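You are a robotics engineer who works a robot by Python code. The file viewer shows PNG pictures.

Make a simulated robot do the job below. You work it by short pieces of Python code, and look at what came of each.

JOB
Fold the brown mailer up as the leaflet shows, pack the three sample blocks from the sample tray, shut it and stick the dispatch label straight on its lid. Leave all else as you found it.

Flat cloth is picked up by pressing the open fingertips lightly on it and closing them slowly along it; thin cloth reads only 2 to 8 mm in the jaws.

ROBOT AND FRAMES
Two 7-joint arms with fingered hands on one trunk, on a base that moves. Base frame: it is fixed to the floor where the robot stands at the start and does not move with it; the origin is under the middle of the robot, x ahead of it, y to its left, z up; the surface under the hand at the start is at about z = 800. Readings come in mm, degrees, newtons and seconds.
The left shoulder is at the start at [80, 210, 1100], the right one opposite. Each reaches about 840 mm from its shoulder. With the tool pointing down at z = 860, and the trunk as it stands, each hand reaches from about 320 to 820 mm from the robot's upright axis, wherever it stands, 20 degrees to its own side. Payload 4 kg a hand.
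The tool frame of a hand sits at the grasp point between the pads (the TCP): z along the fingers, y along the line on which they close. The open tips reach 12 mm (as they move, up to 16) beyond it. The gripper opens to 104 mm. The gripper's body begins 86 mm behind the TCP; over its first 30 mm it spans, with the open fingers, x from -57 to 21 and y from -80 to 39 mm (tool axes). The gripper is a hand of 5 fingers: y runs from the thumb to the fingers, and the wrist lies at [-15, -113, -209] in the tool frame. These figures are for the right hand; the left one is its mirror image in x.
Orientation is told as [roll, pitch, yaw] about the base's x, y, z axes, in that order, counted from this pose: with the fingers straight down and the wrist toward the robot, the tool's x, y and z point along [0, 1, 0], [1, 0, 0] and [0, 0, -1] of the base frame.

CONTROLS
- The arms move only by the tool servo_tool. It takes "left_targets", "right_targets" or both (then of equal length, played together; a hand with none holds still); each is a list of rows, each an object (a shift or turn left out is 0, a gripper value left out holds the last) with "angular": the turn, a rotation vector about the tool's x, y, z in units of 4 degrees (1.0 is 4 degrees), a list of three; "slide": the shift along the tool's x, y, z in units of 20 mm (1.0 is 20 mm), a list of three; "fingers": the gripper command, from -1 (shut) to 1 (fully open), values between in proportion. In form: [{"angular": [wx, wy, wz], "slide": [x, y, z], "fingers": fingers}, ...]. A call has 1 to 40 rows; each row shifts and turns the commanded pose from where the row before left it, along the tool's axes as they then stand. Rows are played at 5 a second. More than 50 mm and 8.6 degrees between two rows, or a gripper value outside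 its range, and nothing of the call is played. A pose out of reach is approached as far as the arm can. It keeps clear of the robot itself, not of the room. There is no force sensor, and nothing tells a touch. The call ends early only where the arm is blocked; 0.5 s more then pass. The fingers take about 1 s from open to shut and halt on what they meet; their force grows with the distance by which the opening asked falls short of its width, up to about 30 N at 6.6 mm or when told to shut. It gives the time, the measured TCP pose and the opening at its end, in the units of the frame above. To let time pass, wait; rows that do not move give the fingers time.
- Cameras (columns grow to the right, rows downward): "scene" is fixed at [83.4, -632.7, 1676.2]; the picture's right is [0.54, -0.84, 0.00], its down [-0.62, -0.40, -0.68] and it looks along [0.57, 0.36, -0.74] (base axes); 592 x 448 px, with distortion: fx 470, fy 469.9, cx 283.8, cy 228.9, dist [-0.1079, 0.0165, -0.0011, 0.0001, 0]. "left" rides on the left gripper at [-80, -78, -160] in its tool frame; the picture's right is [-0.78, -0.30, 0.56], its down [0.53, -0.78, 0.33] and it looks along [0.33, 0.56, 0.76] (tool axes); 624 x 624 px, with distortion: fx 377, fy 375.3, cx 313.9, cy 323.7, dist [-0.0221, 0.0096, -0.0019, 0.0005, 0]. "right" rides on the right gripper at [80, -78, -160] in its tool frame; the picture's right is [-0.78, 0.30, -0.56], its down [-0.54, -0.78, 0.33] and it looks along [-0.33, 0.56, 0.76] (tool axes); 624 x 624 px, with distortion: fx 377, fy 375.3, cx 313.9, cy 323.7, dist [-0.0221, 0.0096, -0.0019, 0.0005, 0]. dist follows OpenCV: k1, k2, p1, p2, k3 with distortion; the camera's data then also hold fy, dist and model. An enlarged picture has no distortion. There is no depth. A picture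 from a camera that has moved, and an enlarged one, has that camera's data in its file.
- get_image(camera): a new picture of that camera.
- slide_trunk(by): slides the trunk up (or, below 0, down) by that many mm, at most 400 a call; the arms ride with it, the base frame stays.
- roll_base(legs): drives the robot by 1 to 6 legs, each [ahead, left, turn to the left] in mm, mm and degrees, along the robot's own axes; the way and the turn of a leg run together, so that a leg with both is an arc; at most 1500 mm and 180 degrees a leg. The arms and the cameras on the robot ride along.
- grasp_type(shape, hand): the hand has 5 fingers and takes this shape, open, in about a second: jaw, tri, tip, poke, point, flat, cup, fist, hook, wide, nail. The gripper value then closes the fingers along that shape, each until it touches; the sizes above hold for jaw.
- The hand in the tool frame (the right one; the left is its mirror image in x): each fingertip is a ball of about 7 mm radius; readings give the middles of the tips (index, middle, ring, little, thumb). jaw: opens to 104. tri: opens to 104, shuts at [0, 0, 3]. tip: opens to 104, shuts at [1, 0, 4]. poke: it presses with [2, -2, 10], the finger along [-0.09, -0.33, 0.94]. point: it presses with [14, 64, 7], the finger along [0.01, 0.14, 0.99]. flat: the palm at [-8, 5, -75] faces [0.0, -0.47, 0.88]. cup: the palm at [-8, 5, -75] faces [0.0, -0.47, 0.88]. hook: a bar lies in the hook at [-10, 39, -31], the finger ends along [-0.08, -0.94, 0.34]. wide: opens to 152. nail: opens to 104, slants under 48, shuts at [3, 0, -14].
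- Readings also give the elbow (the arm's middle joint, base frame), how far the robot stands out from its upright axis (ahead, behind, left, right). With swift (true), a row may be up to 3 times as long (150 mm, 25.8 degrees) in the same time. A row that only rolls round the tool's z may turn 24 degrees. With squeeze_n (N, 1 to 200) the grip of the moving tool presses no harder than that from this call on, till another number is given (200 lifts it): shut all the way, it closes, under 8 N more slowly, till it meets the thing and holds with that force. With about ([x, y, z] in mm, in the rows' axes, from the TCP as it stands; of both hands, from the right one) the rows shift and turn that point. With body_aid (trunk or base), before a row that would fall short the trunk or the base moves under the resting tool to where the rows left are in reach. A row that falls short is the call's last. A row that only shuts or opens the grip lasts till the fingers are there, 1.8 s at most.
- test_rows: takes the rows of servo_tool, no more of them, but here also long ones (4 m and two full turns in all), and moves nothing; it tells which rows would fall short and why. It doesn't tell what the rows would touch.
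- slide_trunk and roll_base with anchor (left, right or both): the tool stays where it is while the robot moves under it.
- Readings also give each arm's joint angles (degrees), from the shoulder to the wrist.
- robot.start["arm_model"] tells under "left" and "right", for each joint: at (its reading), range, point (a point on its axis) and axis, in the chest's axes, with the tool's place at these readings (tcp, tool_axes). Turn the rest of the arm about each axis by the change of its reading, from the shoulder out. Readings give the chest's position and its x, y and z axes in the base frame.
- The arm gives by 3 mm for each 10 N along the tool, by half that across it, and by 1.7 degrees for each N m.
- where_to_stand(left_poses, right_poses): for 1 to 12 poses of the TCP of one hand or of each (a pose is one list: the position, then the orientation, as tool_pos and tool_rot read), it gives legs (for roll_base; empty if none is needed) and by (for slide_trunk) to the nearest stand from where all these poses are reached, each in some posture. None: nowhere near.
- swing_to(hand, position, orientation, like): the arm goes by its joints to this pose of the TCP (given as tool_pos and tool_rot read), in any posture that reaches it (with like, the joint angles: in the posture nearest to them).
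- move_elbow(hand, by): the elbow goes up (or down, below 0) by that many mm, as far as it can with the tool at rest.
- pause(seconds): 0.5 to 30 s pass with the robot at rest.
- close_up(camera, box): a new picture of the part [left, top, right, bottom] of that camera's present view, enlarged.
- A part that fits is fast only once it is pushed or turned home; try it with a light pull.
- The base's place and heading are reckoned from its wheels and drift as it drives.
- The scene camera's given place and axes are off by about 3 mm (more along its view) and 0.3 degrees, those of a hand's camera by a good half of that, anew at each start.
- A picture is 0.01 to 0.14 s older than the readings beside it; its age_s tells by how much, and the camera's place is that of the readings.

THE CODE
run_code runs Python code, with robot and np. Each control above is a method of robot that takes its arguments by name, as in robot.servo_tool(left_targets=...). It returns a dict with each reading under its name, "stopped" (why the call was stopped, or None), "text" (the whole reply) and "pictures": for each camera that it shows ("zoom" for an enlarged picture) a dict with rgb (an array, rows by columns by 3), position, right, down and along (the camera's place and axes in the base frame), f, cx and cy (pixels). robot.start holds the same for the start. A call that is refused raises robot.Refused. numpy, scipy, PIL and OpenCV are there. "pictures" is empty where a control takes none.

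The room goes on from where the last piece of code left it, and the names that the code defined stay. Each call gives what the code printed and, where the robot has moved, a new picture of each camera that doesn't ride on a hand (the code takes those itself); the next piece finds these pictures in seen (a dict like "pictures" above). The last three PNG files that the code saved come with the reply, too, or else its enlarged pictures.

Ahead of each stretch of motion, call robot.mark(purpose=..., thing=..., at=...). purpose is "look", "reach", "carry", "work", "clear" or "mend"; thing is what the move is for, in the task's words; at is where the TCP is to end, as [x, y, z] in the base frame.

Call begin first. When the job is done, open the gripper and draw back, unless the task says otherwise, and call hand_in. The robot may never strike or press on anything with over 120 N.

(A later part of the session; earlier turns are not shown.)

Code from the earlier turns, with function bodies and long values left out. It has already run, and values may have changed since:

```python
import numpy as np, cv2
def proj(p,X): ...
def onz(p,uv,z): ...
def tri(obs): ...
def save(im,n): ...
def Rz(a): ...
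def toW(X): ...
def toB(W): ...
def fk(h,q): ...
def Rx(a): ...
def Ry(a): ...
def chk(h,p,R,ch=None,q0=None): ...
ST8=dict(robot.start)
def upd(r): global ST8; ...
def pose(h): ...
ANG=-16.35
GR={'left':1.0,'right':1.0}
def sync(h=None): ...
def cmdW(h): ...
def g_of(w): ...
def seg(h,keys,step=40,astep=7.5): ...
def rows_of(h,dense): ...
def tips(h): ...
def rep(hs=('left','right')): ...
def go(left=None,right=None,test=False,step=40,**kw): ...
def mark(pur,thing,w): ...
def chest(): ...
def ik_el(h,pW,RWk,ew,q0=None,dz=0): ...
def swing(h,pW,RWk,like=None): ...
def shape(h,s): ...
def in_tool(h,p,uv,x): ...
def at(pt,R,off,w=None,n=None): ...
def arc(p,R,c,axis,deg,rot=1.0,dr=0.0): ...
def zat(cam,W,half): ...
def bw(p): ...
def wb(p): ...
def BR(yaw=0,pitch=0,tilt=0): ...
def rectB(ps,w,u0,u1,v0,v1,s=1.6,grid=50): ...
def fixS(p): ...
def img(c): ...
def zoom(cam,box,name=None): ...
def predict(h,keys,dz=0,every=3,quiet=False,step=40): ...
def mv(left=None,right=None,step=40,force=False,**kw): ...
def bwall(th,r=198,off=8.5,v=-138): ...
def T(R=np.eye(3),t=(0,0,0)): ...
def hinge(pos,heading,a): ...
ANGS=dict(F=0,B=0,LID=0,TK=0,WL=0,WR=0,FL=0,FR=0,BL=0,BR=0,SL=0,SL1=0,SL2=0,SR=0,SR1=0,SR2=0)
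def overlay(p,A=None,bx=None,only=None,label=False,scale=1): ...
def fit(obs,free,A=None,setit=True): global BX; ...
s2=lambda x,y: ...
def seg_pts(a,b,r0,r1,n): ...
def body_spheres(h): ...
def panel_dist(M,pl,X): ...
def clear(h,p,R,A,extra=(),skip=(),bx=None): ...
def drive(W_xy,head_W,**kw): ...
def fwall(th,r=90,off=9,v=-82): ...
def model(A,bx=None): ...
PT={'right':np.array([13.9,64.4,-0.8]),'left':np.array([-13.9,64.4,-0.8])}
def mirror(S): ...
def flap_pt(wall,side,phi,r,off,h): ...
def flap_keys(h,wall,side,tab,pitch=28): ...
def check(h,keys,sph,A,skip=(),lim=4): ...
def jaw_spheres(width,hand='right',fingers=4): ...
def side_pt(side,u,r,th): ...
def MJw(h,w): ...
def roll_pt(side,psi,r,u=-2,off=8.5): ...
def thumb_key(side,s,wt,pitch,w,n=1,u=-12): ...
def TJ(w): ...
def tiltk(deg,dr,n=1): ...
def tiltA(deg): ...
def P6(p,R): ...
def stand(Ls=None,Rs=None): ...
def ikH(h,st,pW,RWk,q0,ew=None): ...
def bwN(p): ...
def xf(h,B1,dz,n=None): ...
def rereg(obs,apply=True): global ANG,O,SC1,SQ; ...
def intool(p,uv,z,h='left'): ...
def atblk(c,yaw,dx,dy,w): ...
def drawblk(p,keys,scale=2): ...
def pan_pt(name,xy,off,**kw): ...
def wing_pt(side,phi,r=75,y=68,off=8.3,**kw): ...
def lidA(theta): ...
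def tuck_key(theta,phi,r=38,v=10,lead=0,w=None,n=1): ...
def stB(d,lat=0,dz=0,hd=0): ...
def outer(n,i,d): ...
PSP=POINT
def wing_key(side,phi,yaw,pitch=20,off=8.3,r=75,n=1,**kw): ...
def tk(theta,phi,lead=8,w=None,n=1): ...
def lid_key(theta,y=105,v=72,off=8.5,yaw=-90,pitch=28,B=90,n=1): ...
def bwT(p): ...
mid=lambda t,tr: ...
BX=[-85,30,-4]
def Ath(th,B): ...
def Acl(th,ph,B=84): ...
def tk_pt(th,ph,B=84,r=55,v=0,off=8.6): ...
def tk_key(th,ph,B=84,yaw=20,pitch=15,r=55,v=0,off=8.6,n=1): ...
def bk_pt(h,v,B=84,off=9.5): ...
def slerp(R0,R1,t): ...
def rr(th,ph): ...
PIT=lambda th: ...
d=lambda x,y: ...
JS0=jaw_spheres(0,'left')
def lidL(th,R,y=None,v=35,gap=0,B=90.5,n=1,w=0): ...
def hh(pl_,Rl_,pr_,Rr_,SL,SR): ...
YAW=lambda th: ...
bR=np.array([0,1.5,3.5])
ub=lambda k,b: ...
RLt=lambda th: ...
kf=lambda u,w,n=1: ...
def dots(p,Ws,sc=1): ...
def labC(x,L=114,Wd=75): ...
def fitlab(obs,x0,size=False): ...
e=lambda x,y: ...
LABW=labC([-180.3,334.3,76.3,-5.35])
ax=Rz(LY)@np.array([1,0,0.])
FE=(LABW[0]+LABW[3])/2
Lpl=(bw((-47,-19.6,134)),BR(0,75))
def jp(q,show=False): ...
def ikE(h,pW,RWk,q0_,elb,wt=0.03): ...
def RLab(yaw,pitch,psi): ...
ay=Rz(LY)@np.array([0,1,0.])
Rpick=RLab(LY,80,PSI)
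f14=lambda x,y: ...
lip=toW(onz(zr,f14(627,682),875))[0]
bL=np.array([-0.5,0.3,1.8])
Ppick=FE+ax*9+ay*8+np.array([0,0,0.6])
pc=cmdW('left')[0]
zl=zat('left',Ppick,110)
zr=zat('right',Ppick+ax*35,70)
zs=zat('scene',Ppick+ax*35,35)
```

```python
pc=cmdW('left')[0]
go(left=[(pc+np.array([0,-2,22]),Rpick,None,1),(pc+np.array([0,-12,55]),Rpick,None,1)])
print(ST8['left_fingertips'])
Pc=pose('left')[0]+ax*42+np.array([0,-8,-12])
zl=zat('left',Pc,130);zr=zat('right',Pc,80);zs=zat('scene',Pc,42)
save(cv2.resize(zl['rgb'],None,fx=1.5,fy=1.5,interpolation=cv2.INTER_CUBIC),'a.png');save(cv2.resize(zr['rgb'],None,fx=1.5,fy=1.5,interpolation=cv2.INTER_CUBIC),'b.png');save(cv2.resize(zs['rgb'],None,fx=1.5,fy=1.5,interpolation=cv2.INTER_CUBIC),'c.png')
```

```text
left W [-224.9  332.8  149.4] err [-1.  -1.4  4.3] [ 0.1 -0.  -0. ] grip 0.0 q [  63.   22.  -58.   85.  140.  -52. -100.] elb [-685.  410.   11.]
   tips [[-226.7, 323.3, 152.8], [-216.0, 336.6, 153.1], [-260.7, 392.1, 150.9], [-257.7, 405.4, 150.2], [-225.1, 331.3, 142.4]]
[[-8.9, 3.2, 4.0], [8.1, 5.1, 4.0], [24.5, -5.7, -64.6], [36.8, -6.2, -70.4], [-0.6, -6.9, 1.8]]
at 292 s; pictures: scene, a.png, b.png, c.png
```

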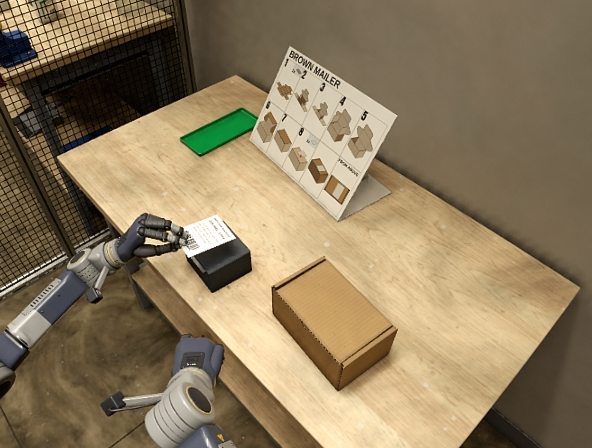

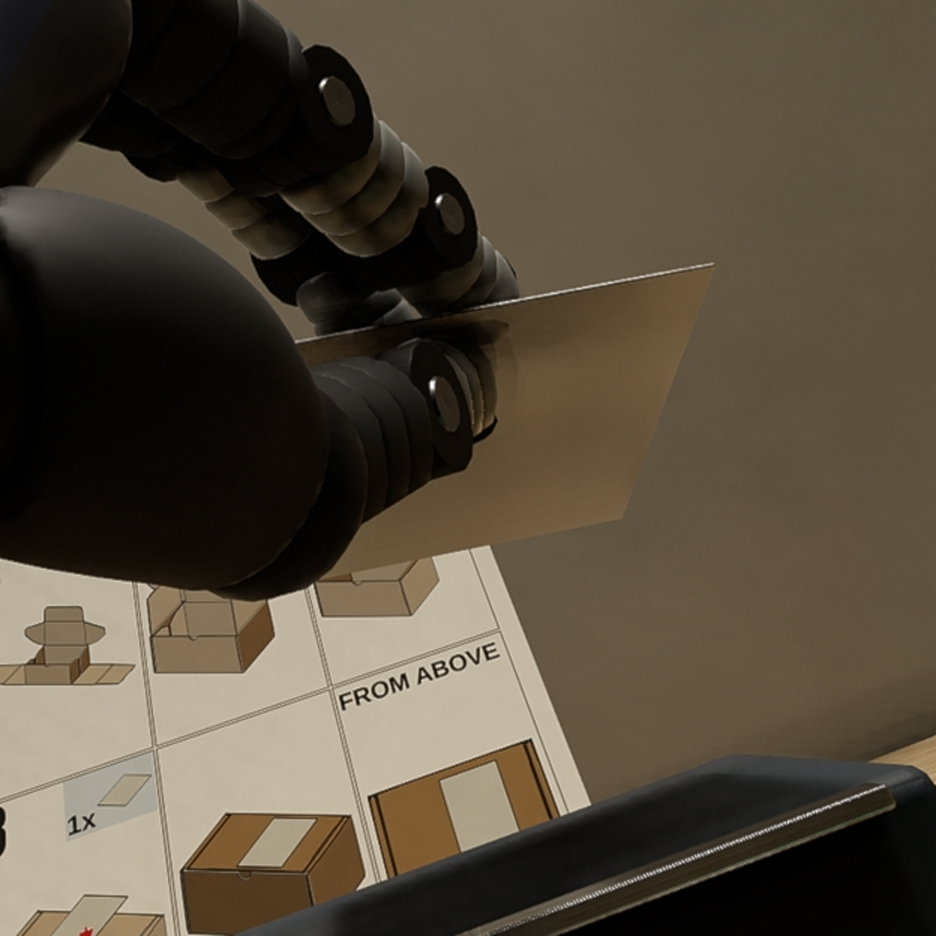

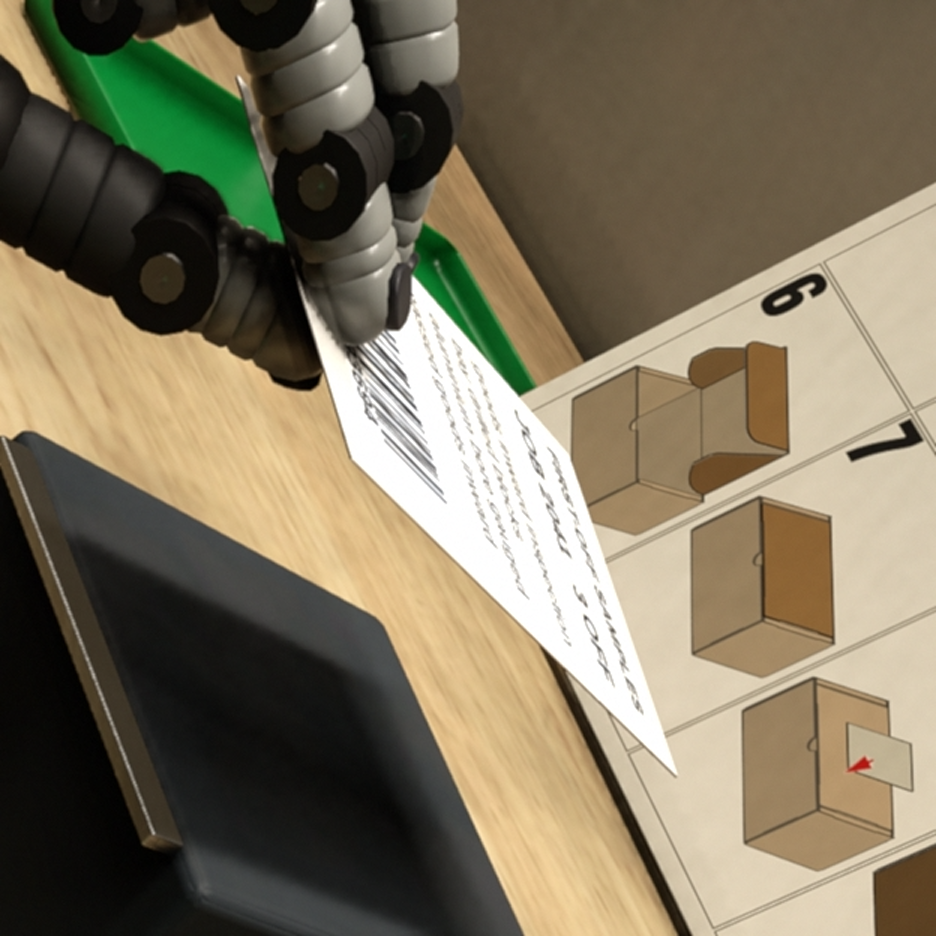

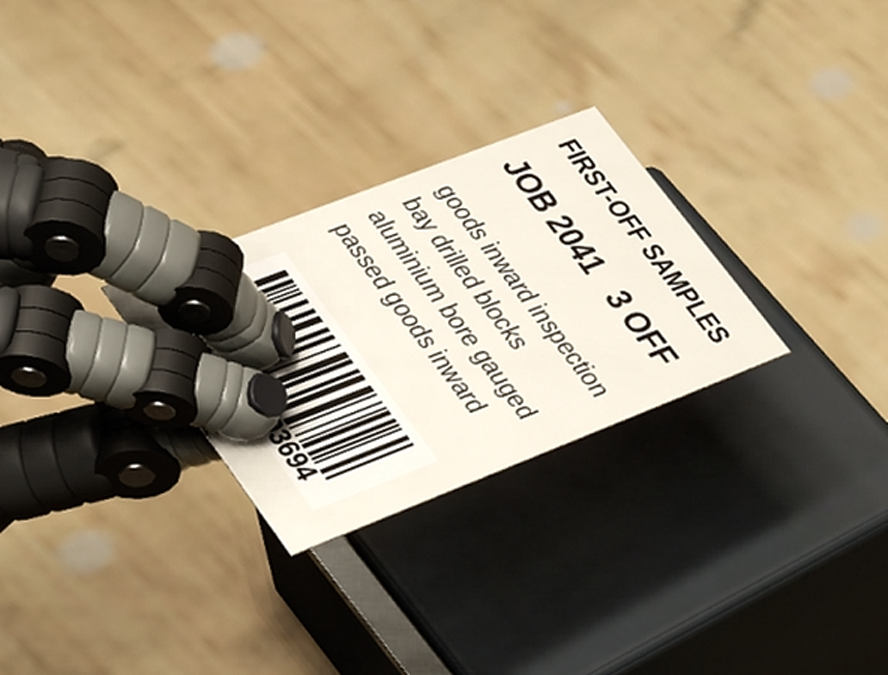

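```python
HOB=[(zl,3,d(714,264)),(zl,2,d(622,518)),(zr,0,d(238,76)),(zr,3,d(351,460)),(zr,2,d(678,777)),(zr,1,d(570,457))]
SOB=[(zs,0,d(103,286)),(zs,1,d(594,107)),(zs,2,d(790,351)),(zs,3,d(291,555))]
x0=list(Pc)+[-5,12,5]
xa=fitlab(HOB,x0);xb=fitlab(HOB+SOB,x0);xc=fitlab(SOB+HOB[:2],x0)
pL,RL=pose('left')
def Rlab(x): return Rz(x[3])@Ry(x[4])@Rx(x[5])
HL_R=RL.T@Rlab(xb);HL_p=RL.T@(xb[:3]-pL);print(HL_p.round(1),HL_R.round(3));print(labC(xb).round(1))
print(np.degrees(np.arcsin((Ry(10)@np.array([1,0,0]))[2])))
```

```text
[-180.64  323.06  139.19   -4.66    9.43    6.76] res [0.6 0.6 0.3 0.6 0.5 0.1]
[-180.53  323.01  139.2    -4.53    9.49    6.87] res [0.7 0.8 0.1 0.6 0.5 0.2 0.6 0.6 0.2 0.6]
[-180.51  322.83  139.59   -4.45    9.58    6.84] res [0.5 0.6 0.4 0.6 0.6 0.4]
[20.4 -2.2 41.8] [[ 0.557  0.825 -0.101]
 [ 0.009  0.116  0.993]
 [ 0.831 -0.554  0.057]]
[[-232.9  364.5  153. ]
 [-120.8  355.6  134.2]
 [-128.2  281.5  125.4]
 [-240.3  290.4  144.2]]
-10.0
at 292 s; pictures: none, as the robot has not moved
```

```python
k=tri([(zl,d(443,402)),(zr,d(163,278)),(zs,d(127,475))]);KN=RL.T@(toW(k[0])-pL);print('thumb knuckle disc in tool',KN.round(1),k[1])
THS=seg_pts((-0.6,-6.9,1.8),(0,KN[1],KN[2]),8,9.5,4)+seg_pts((0,KN[1],KN[2]),(0,-45,-90),9.5,17,7)
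ANGS.update(Acl(-2,91,90.5))
def labH(h,tau,cu=0,cv=0,yaw=0,roll=0,w=None,n=None):
    Rl=Rz(BX[2]+yaw)@Ry(tau)@Rx(roll);cen=bw((57+cu,-19.6+cv,105+h))-Rl@np.array([57,0,0])
    R=Rl@HL_R.T;k=(cen-R@HL_p-bL,R,w);return k+(n,) if n else k
for tau in (12,14,16,18):
    k=labH(0,tau);print(tau,wb(k[0]+bL).round(1),clear('left',k[0]+bL,k[1],ANGS,THS)[:2])
def camof(h,p,R):
    pr_=img(h);p0,R0=pose(h);q=dict(pr_)
    M=Rz(ANG)@R@R0.T@Rz(-ANG)
    q['position']=toB(p)+M@(np.array(pr_['position'])-toB(p0))
    for kk in ('right','down','along'): q[kk]=M@np.array(pr_[kk])
    return q
TG=np.array([bw((su*57,-19.6+sv*37.5,105)) for su,sv in ((-1,1),(1,1),(1,-1),(-1,-1))]+[bw((65,97,105)),bw((-65,-97,105))])
for tp,yw,pt in (((60,-110,150),62,25),((75,-80,150),55,25),((70,-60,140),50,25),((85,-70,135),62,25)):
    k=at(bw(tp),BR(yw,pt),PT['right']);print(tp,yw,proj(camof('right',k[0],k[1]),toB(TG)).round().tolist())
```

```text
thumb knuckle disc in tool [-11.5 -18.4 -17.7] [0.5 0.9 0.7]
12 [-43.4 -13.1 128.3] [('F', (0, [0.0, -23.0, -30.0])), ('LID', (3, [0.0, -23.0, -30.0]))]
14 [-42.5 -13.1 131.8] [('F', (3, [0.0, -23.0, -30.0])), ('LID', (7, [0.0, -23.0, -30.0]))]
16 [-41.5 -13.1 135.2] [('F', (6, [0.0, -23.0, -30.0])), ('LID', (10, [0.0, -23.0, -30.0]))]
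18 [-40.4 -13.1 138.6] [('F', (10, [0.0, -23.0, -30.0])), ('LID', (14, [0.0, -23.0, -30.0]))]
(60, -110, 150) 62 [[80.0, 144.0], [232.0, 216.0], [254.0, 277.0], [76.0, 212.0], [222.0, 172.0], [53.0, 257.0]]
(75, -80, 150) 55 [[21.0, 160.0], [211.0, 228.0], [244.0, 303.0], [28.0, 260.0], [193.0, 171.0], [5.0, 332.0]]
(70, -60, 140) 50 [[26.0, 179.0], [225.0, 236.0], [270.0, 319.0], [56.0, 301.0], [196.0, 171.0], [50.0, 394.0]]
(85, -70, 135) 62 [[33.0, 130.0], [225.0, 219.0], [250.0, 293.0], [15.0, 216.0], [215.0, 168.0], [-32.0, 279.0]]
at 292 s; pictures: none, as the robot has not moved
```

```python
RP=BR(55,25)
Rwait=ub(at(bw((62,-85,152)),RP,PT['right'])[:2],bR)
pR,RR=cmdW('right')
KRw=[at(np.array([-240,20,165]),slerp(RR,RP,0.4),PT['right'])[:2],Rwait]
kh=labH(15,15)
pL,RLc=cmdW('left')
KLc=[(pL+np.array([6,-20,8]),slerp(RLc,kh[1],0.15),None,2),(0.5*(pL+kh[0])+np.array([0,0,14]),slerp(RLc,kh[1],0.7),None,5),(kh[0]+np.array([-4,30,8]),kh[1],None,5),(kh[0],kh[1],None,2)]
DL=seg('left',KLc);DR=seg('right',KRw);n=max(len(DL),len(DR));DL+=[DL[-1]]*(n-len(DL));DR+=[DR[-1]]*(n-len(DR))
LS=[(HL_p+HL_R@np.array([a,b,0]),3) for a in (-57,0,57) for b in (-37.5,0,37.5)]
print([hh(a[0],a[1],b[0],b[1],JS0+LS,PSP['right'])[0] for a,b in zip(DL,DR)])
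print([round(min((a[0]+a[1]@cc)[2] for cc,_ in LS)) for a in DL])
check('right',KRw,PSP['right'],ANGS,lim=20);check('left',KLc,THS+LS,ANGS,lim=10)
print(predict('right',KRw,every=6));print(predict('left',KLc,every=4))
r=go(left=KLc+[labH(0,15)],right=KRw,test=True)
```

```text
[167, 174, 169, 166, 163, 146, 132, 116, 105, 89, 78, 53, 41, 32]
[125, 128, 129, 130, 131, 132, 133, 131, 130, 129, 127, 126, 122, 118]
5 [-234.  -49.  142.] err 0.0 [ 77.  75. -76. 109.  92. -54. -15.] elb [-546. -379.  215.] wr [-332. -190.  308.]
10 [ -62. -112.  121.] err 0.0 [ 57.  71. -66.  63. 107. -56. -51.] elb [-462. -325.  194.] wr [-175. -267.  262.]
[]
3 [-202.  260.  156.] err 0.0 [  51.   20.  -58.   88.  142.  -38. -104.] elb [-671.  399.   11.] wr [-377.  399.   74.]
7 [-169.  154.  159.] err 0.0 [  22.   21.  -46.   85.  157.  -23. -123.] elb [-630.  371.   11.] wr [-349.  289.   79.]
11 [-136.   54.  155.] err 0.0 [ -18.   26.  -13.   72.  164.  -21. -140.] elb [-591.  297.   18.] wr [-318.  187.   76.]
13 [-132.   24.  147.] err 0.0 [ -28.   28.   -3.   67.  164.  -23. -145.] elb [-588.  271.   22.] wr [-314.  157.   68.]
[]
15 rows: every row is in reach
left fingertips at the last pose, as now bent (base frame): [[506.0, -444.0, 939.0], [519.0, -434.0, 937.0], [491.0, -369.0, 934.0], [497.0, -358.0, 931.0], [509.0, -438.0, 928.0]]
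right fingertips at the last pose, as now bent (base frame): [[582.0, -540.0, 951.0], [522.0, -609.0, 974.0], [528.0, -623.0, 976.0], [532.0, -635.0, 981.0], [546.0, -559.0, 962.0]]
at 292 s; pictures: scene
```

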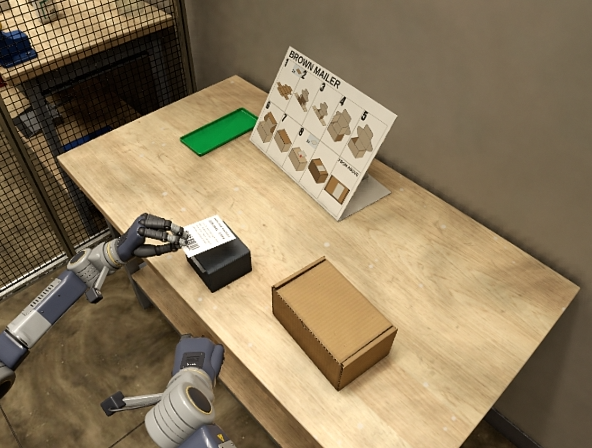

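```python
mark('carry','dispatch label',kh[0])
go(left=KLc,right=KRw)
def labnow():
    p,R=pose('left');return (np.array([[-57,37.5,0],[57,37.5,0],[57,-37.5,0],[-57,-37.5,0]])@HL_R.T+HL_p)@R.T+p
zr=zoom('right',[0,90,330,420]);zs=zat('scene',bw((0,0,100)),68);zl=zat('left',bw((-20,-20,115)),190)
def both(p,sc,Ws):
    im=overlay(p,ANGS,only=['LID','F','SL1','SR1'],scale=sc)
    for uv in proj(p,toB(np.array(Ws))): cv2.circle(im,tuple(np.int32(((uv+.5)*sc-.5)*16)),40,(255,0,0),1,cv2.LINE_AA,4)
    return im
save(both(zr,1.5,labnow()),'a.png');save(both(zs,1.5,labnow()),'b.png');save(both(zl,1.5,labnow()),'c.png')
print([wb(q).round(1).tolist() for q in labnow()])
```

```text
left W [-131.8   25.   149.7] err [-0.1  1.1  3. ] [-0.  -0.1  0.1] grip 0.0 q [ -38.   27.   11.   69.  148.  -24. -134.] elb [-599.  249.   21.]
   tips [[-133.1, 15.9, 154.3], [-122.6, 29.2, 152.0], [-168.3, 83.9, 148.6], [-165.7, 97.0, 146.0], [-132.9, 21.8, 143.1]]
right W [ -61.2 -109.7  125.4] err [1.2 2.1 4.8] [0.  0.3 0.1] grip 96.2 q [ 57.  73. -67.  64. 108. -56. -50.] elb [-461. -330.  199.]
   tips [[-35.0, -56.4, 151.2], [-73.8, -139.2, 175.1], [-64.0, -151.7, 177.2], [-56.8, -162.0, 181.7], [-63.8, -85.2, 163.0]]
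[[-52.8, 18.7, 150.7], [57.3, 18.8, 121.3], [57.4, -56.2, 121.3], [-52.7, -56.3, 150.7]]
at 296 s; pictures: scene, a.png, b.png, c.png
```

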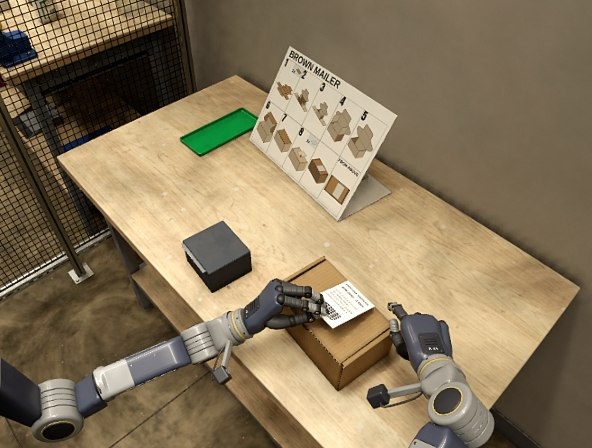

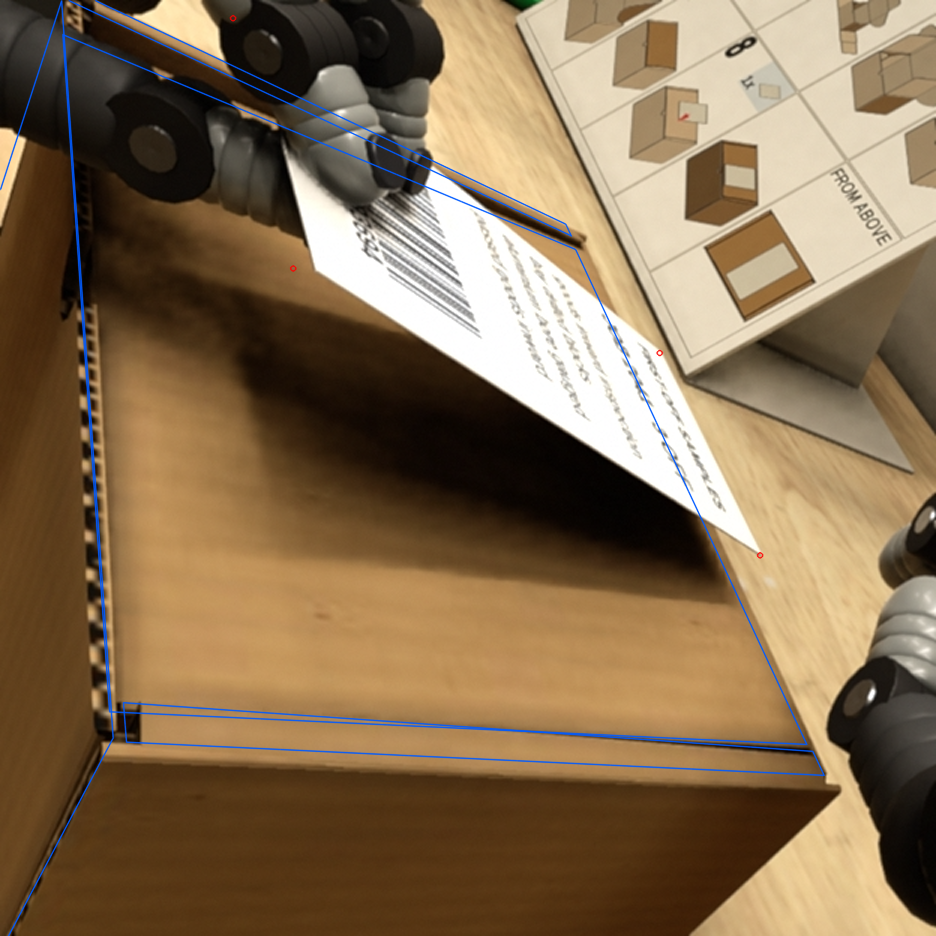

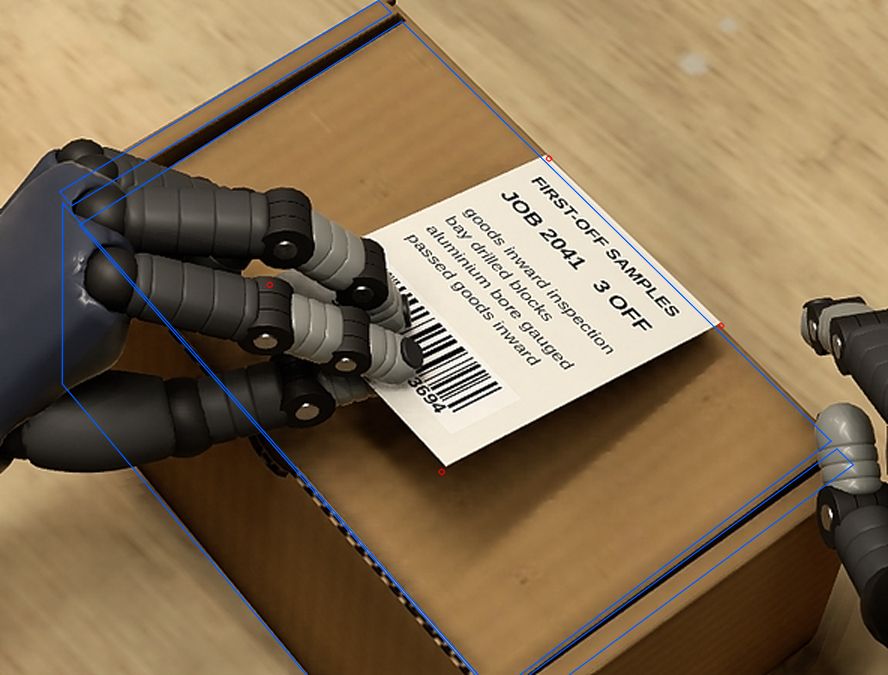

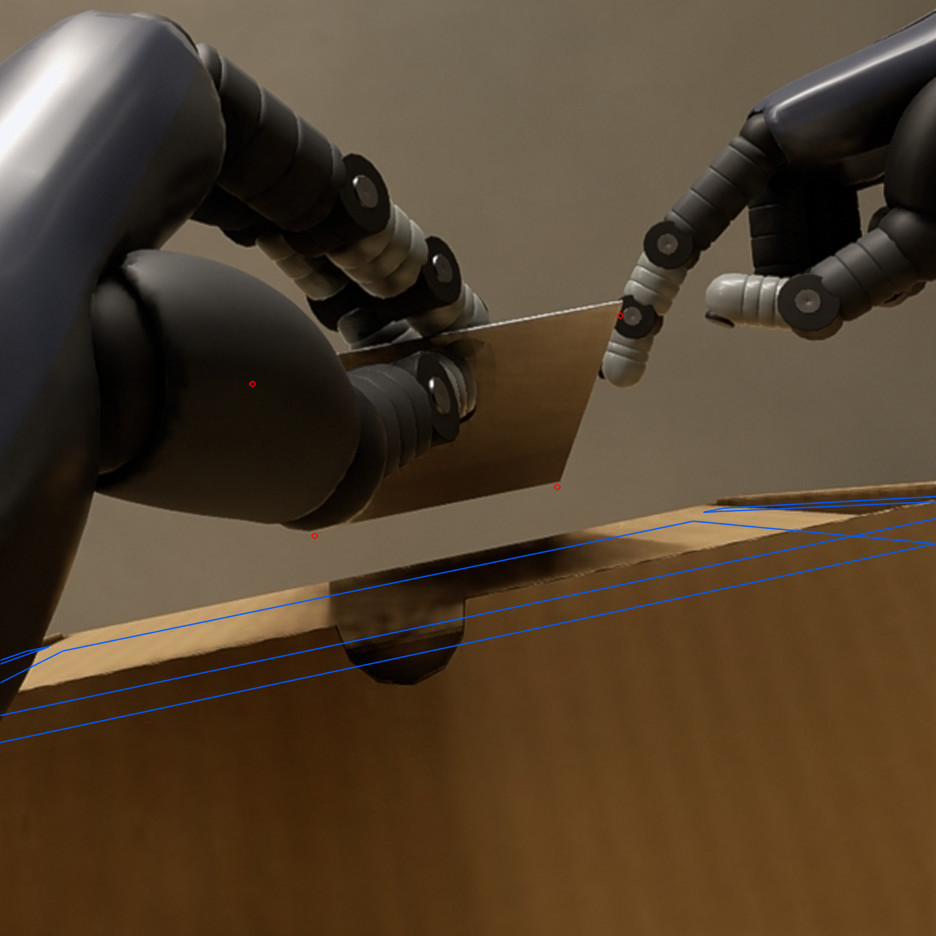

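```python
zs2=zat('scene',bw((0,-10,95)),80)
save(cv2.resize(zs2['rgb'],None,fx=2,fy=2,interpolation=cv2.INTER_CUBIC),'a.png');save(cv2.resize(zr['rgb'],None,fx=1.5,fy=1.5,interpolation=cv2.INTER_CUBIC),'b.png')
print(ST8['left_fingertips'])
```

```text
[[-8.9, 3.2, 4.0], [8.1, 5.1, 4.0], [24.5, -5.7, -64.6], [36.8, -6.2, -70.4], [-1.5, -6.9, 2.3]]
at 296 s; pictures: a.png, b.png
```

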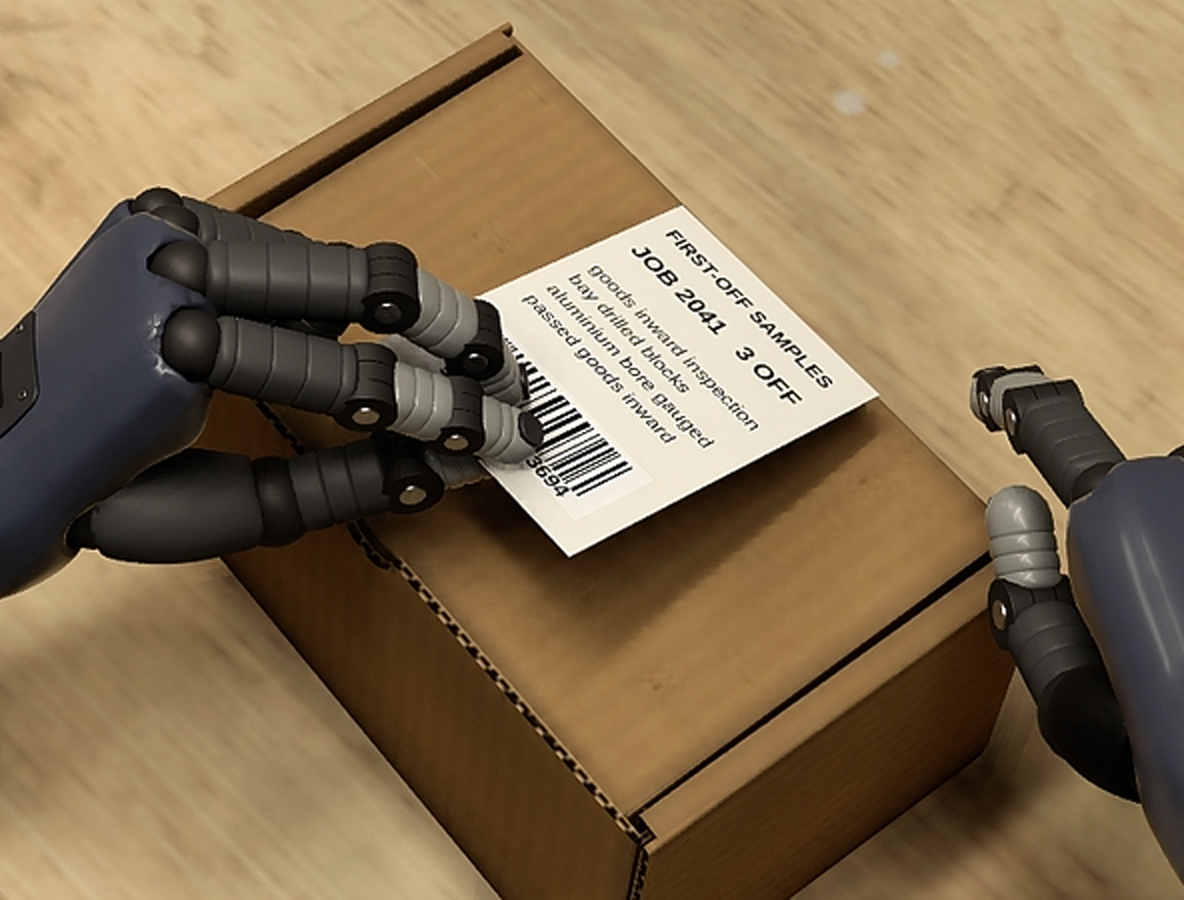

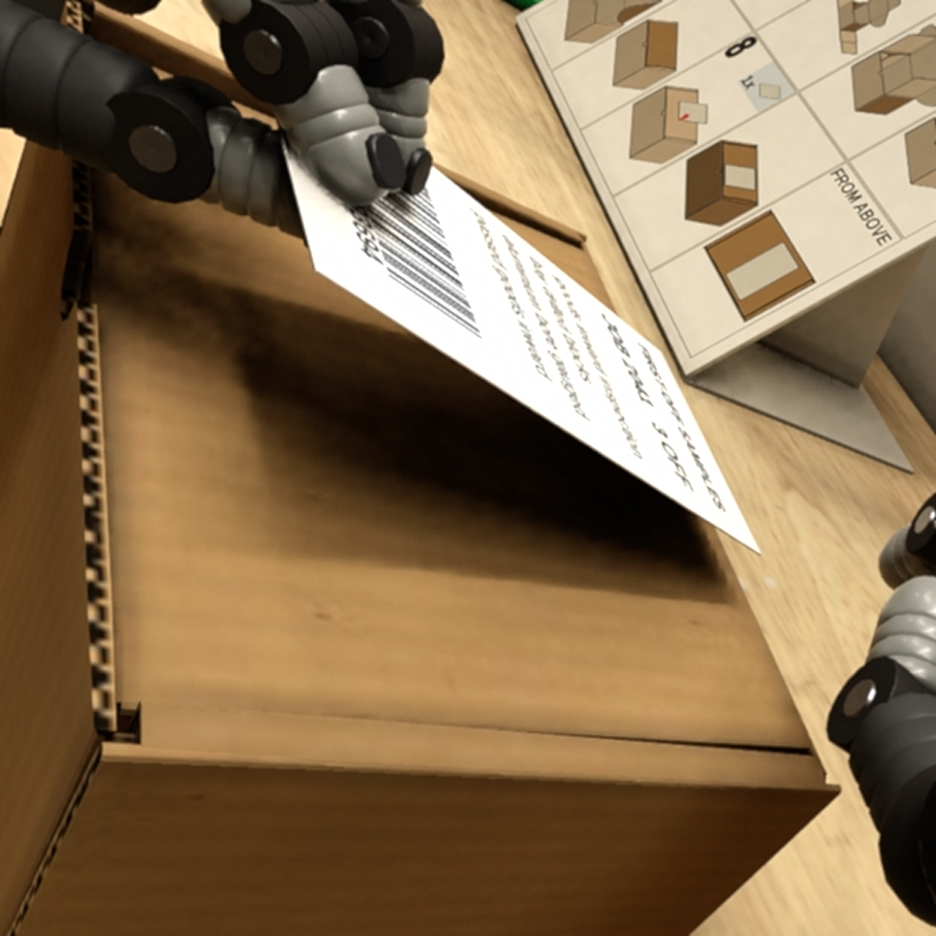

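```python
h2=lambda x,y:((x+.5)/2-.5,(y+.5)/2-.5)
for nm,a,b in (('L wall back',(511,25),(586,237)),('R wall front',(646,853),(103,753)),('notch R',(398,562),(85,307)),('lid back L',(524,52),(577,248)),('R strip front in',(637,815),(140,704)),('lab 1',(682,205),(660,351)),('lab 2',(879,396),(761,553)),('lab 3',(569,557),(316,270))):
    r=tri([(zs2,h2(*a)),(zr,d(*b))]);print(nm,wb(toW(r[0])).round(1),r[1])
for z in (905.5,907,908.5):
    print(z,[wb(toW(onz(zr,d(*b),z))[0]).round(1)[:2].tolist() for b in ((103,753),(839,788),(586,237),(140,704),(808,751))])
    print('   scene',[wb(toW(onz(zs2,h2(*b),z))[0]).round(1)[:2].tolist() for b in ((646,853),(990,598),(511,25),(208,197),(637,815),(398,562))])
HOB=[(zl,3,d(622,300)),(zl,2,d(559,482)),(zr,3,d(316,270)),(zr,2,d(761,553)),(zr,1,d(660,351)),(zs2,1,h2(682,205)),(zs2,2,h2(879,396)),(zs2,3,h2(569,557))]
xb=fitlab(HOB,list(bw((2,-19,136)))+[-5,15,0]);print([wb(q).round(1).tolist() for q in labC(xb)])
_=fitlab(HOB,list(bw((2,-19,136)))+[-5,15,0],size=True)
```

```text
L wall back [ 70.7 105.8 105.1] [0.7 0.7]
R wall front [ -67.4 -109.6  105.9] [0.8 0.8]
notch R [-65.1 -11.8 103.5] [0.6 0.6]
lid back L [ 66.2  96.4 104.6] [0.6 0.6]
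R strip front in [ -62.8 -101.   105.8] [0.6 0.6]
lab 1 [ 58.1  20.5 121. ] [0.3 0.3]
lab 2 [ 57.6 -55.8 121.7] [0.1 0.1]
lab 3 [-50.4 -55.9 151.4] [0.5 0.5]
905.5 [[-66.5, -108.8], [67.2, -110.3], [71.0, 105.0], [-62.1, -100.4], [62.8, -100.4]]
   scene [[-68.1, -109.7], [47.3, -109.8], [69.7, 105.6], [-37.3, 108.4], [-63.3, -101.1], [-66.5, -12.8]]
907 [[-66.9, -109.9], [65.3, -111.4], [69.0, 101.4], [-62.5, -101.6], [60.9, -101.7]]
   scene [[-68.7, -110.2], [46.5, -110.3], [68.9, 104.8], [-38.0, 107.5], [-63.9, -101.6], [-67.1, -13.4]]
908.5 [[-67.3, -111.0], [63.3, -112.5], [67.1, 97.9], [-63.0, -102.8], [59.1, -102.9]]
   scene [[-69.2, -110.6], [45.7, -110.7], [68.0, 103.9], [-38.6, 106.6], [-64.5, -102.1], [-67.7, -14.1]]
[-88.3   13.58 137.91  -4.44  16.08   0.26] res [0.4 1.3 1.5 0.5 0.5 1.  0.6 1.2]
[[-52.6, 17.0, 153.9], [56.9, 18.8, 122.3], [58.0, -56.2, 122.0], [-51.5, -58.0, 153.5]]
[-8.8160e+01  1.3860e+01  1.3779e+02 -4.8900e+00  1.5880e+01 -1.0000e-02
  1.1267e+02  7.5770e+01] res [0.9 0.5 1.1 0.4 0.9 0.7 0.7 1.1]
at 296 s; pictures: none, as the robot has not moved
```

```python
xb=_[:6].copy();xb[3]=BX[2]+0.0  # yaw from the triangulated edges
pL,RL=pose('left');Rl=Rlab(xb)
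far=bw((57.85,-17.65,121.35));cen=far-Rl@np.array([57,0,0])
HL_R=RL.T@Rl;HL_p=RL.T@(cen-pL)
cB=bw((1.4,-1.9,0));BX=[cB[0],cB[1],BX[2]-0.75];print(BX,wb(far).round(1))
bL=np.array([-0.3,0.3,3.0])
k4=labH(3.5,15.5,n=2)
Rn=ub(at(bw((56,-50,137)),RP,PT['right'],None,2),np.array([0.8,1.8,4.3]))
print(clear('left',k4[0]+bL,k4[1],ANGS,THS)[:1])
mv(right=[Rn]) if False else None
r=go(left=[k4],right=[Rn],test=True);assert 'every row is in reach' in r['text']
mark('carry','dispatch label',k4[0])
go(left=[k4],right=[Rn])
TG=np.array([bw((su*57,-19.6+sv*37.5,104.3-(57-su*57)*0.035)) for su,sv in ((-1,1),(1,1),(1,-1),(-1,-1))])
zr=zoom('right',[0,110,340,450]);zs2=zat('scene',bw((0,-10,95)),80);zl=zat('left',bw((-20,-20,115)),190)
save(dots(zs2,TG,2),'a.png');save(dots(zr,TG,1.5),'b.png');save(dots(zl,TG,1.5),'c.png')
print([wb(q).round(1).tolist() for q in labnow()])
```

```text
[np.float64(-87.94114603162646), np.float64(31.303014897520118), np.float64(-6.1206242702048685)] [ 56.7 -15.  121.4]
[('F', (7, [0.0, -23.0, -30.0]))]
2 rows: every row is in reach
left fingertips at the last pose, as now bent (base frame): [[505.0, -447.0, 941.0], [519.0, -437.0, 939.0], [491.0, -371.0, 936.0], [497.0, -360.0, 932.0], [507.0, -441.0, 930.0]]
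right fingertips at the last pose, as now bent (base frame): [[588.0, -508.0, 935.0], [528.0, -577.0, 958.0], [534.0, -591.0, 961.0], [538.0, -603.0, 965.0], [552.0, -527.0, 946.0]]
left W [-132.1   22.3  135.5] err [-0.5  0.9  2.3] [-0.2  0.1 -0.1] grip 0.0 q [ -40.   27.   16.   66.  146.  -28. -133.] elb [-602.  238.   24.]
   tips [[-133.6, 13.3, 140.1], [-122.9, 26.4, 137.8], [-167.7, 81.8, 133.9], [-164.9, 94.8, 131.3], [-133.2, 19.1, 128.9]]
right W [-63.3 -78.7 110.8] err [2.  0.7 6. ] [0.  0.3 0.1] grip 96.2 q [ 56.  71. -70.  67. 105. -51. -47.] elb [-460. -325.  194.]
   tips [[-37.2, -25.4, 136.6], [-76.0, -108.2, 160.5], [-66.2, -120.7, 162.6], [-59.0, -131.0, 167.1], [-65.9, -54.2, 148.4]]
[[-53.0, 18.5, 138.2], [56.8, 18.2, 107.6], [56.7, -56.8, 107.9], [-53.1, -56.5, 138.5]]
at 297 s; pictures: scene, a.png, b.png, c.png
```

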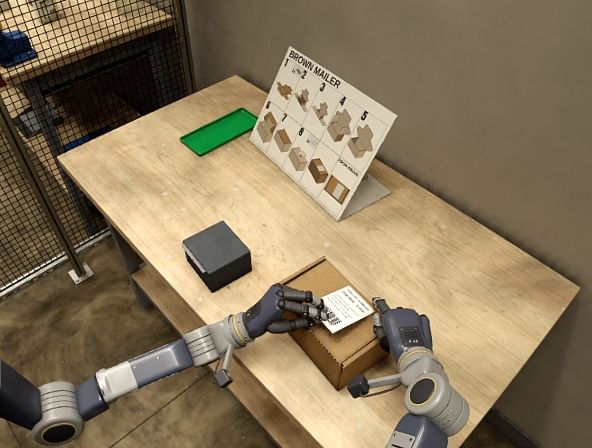

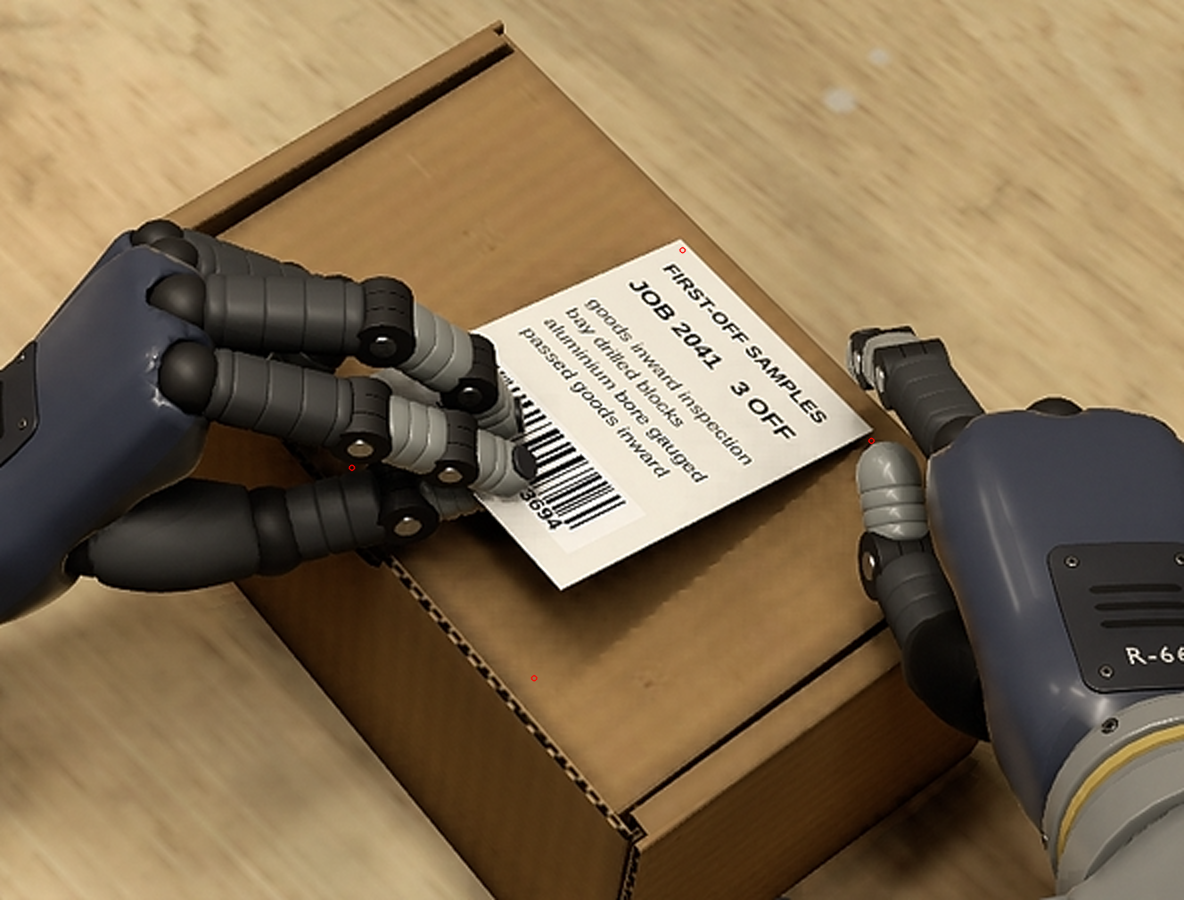

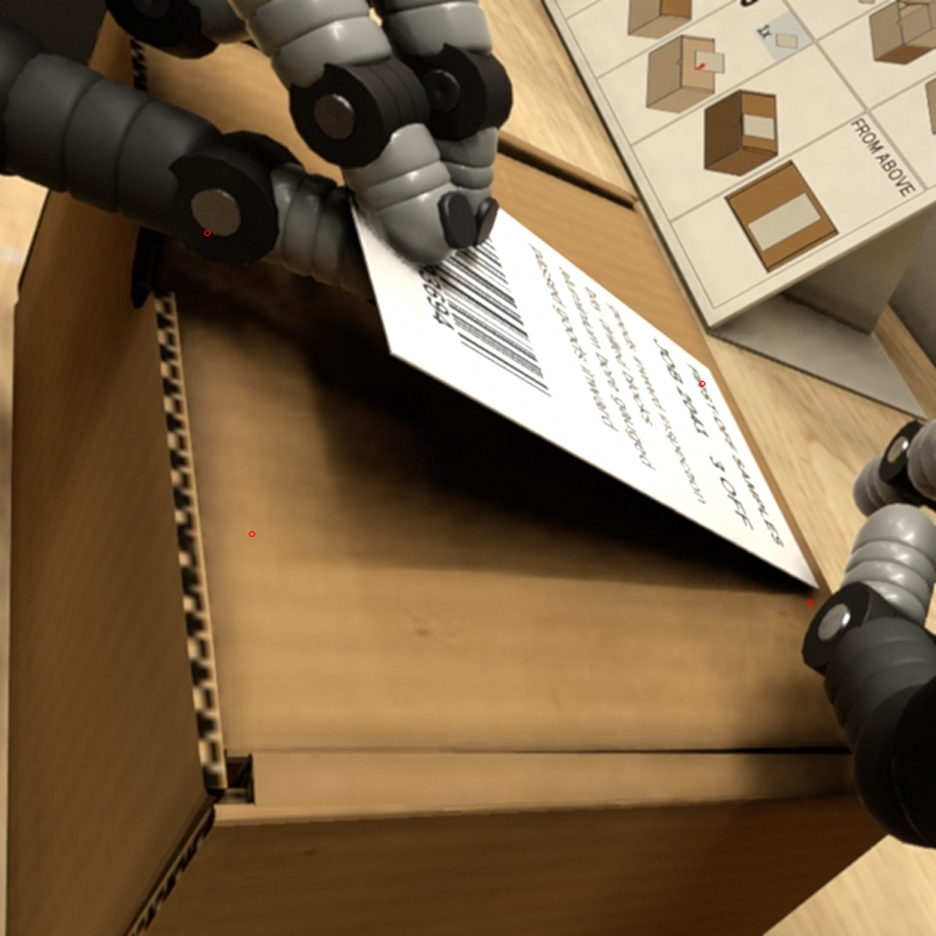

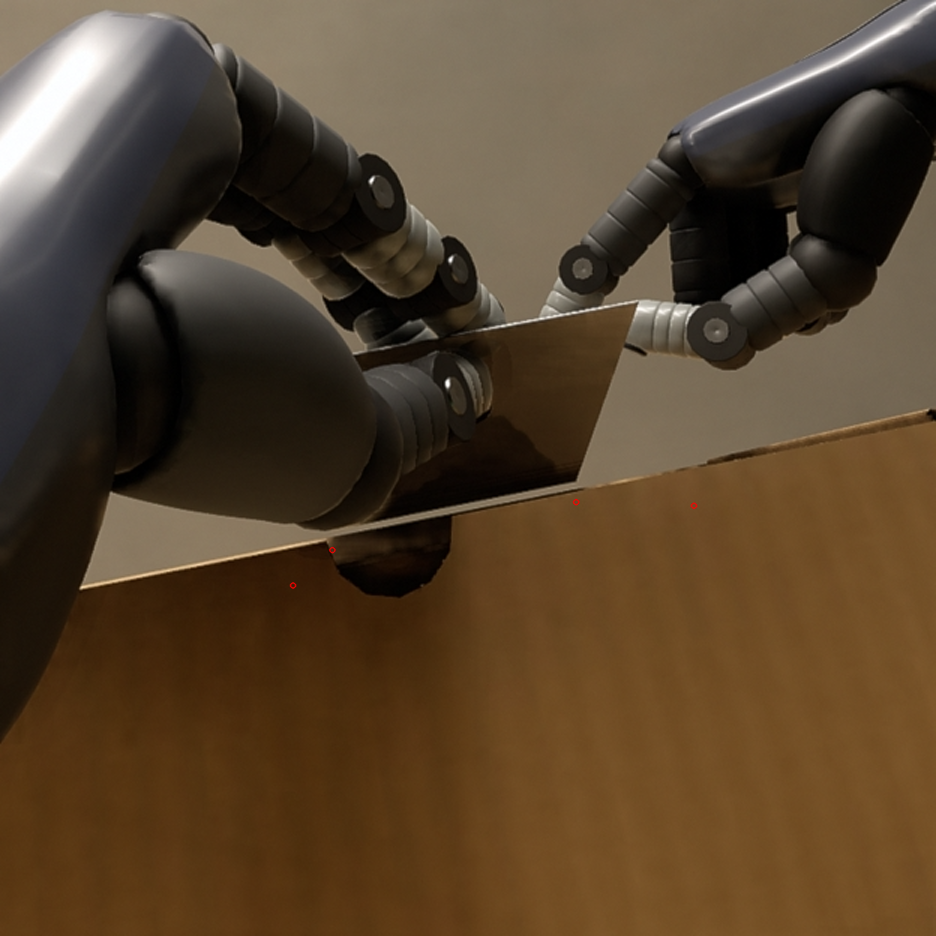

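```python
pL,RLc=cmdW('left')
bR2=np.array([1.5,1.2,5.5])
kR=lambda u,v,w,n=1,R=None: ub(at(bw((u,v,w)),RP if R is None else R,PT['right'],None,n),bR2)
mark('work','dispatch label',kR(51,-20,114)[0])
go(left=[(pL+np.array([0,-0.5,-4.3]),RLc,None,1)],right=[kR(52,-30,130),kR(51,-20,121),kR(51,-20,115)])
print(wb(tips('right')[0]).round(1),[wb(q).round(1).tolist() for q in labnow()])
zr=zoom('right',[40,140,360,460]);zs2=zat('scene',bw((0,-10,95)),80);zl=zat('left',bw((-20,-20,115)),190)
save(dots(zs2,TG,2),'a.png');save(dots(zr,TG,1.5),'b.png');save(dots(zl,TG,1),'c.png')
```

```text
left W [-131.5   22.5  132.8] err [0.1 1.6 3.9] [-0.2  0.  -0.2] grip 0.0 q [ -42.   28.   19.   66.  143.  -29. -132.] elb [-602.  236.   23.]
   tips [[-133.0, 13.4, 137.4], [-121.5, 26.9, 135.3], [-167.0, 82.0, 131.3], [-164.2, 95.1, 128.7], [-131.7, 20.1, 126.3]]
right W [-65.5 -46.8  87.7] err [2.4 1.6 6.1] [0.3 0.2 0.1] grip 0.0 q [ 54.  68. -72.  69. 102. -47. -44.] elb [-454. -315.  183.]
   tips [[-39.3, 6.0, 115.6], [-78.2, -76.6, 137.2], [-68.5, -89.1, 139.3], [-61.3, -99.4, 143.7], [-67.8, -21.6, 126.3]]
[ 51.1 -20.  115.6] [[-52.4, 18.8, 135.5], [57.5, 18.3, 105.0], [57.2, -56.7, 105.2], [-52.7, -56.2, 135.7]]
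at 298 s; pictures: scene, a.png, b.png, c.png
```

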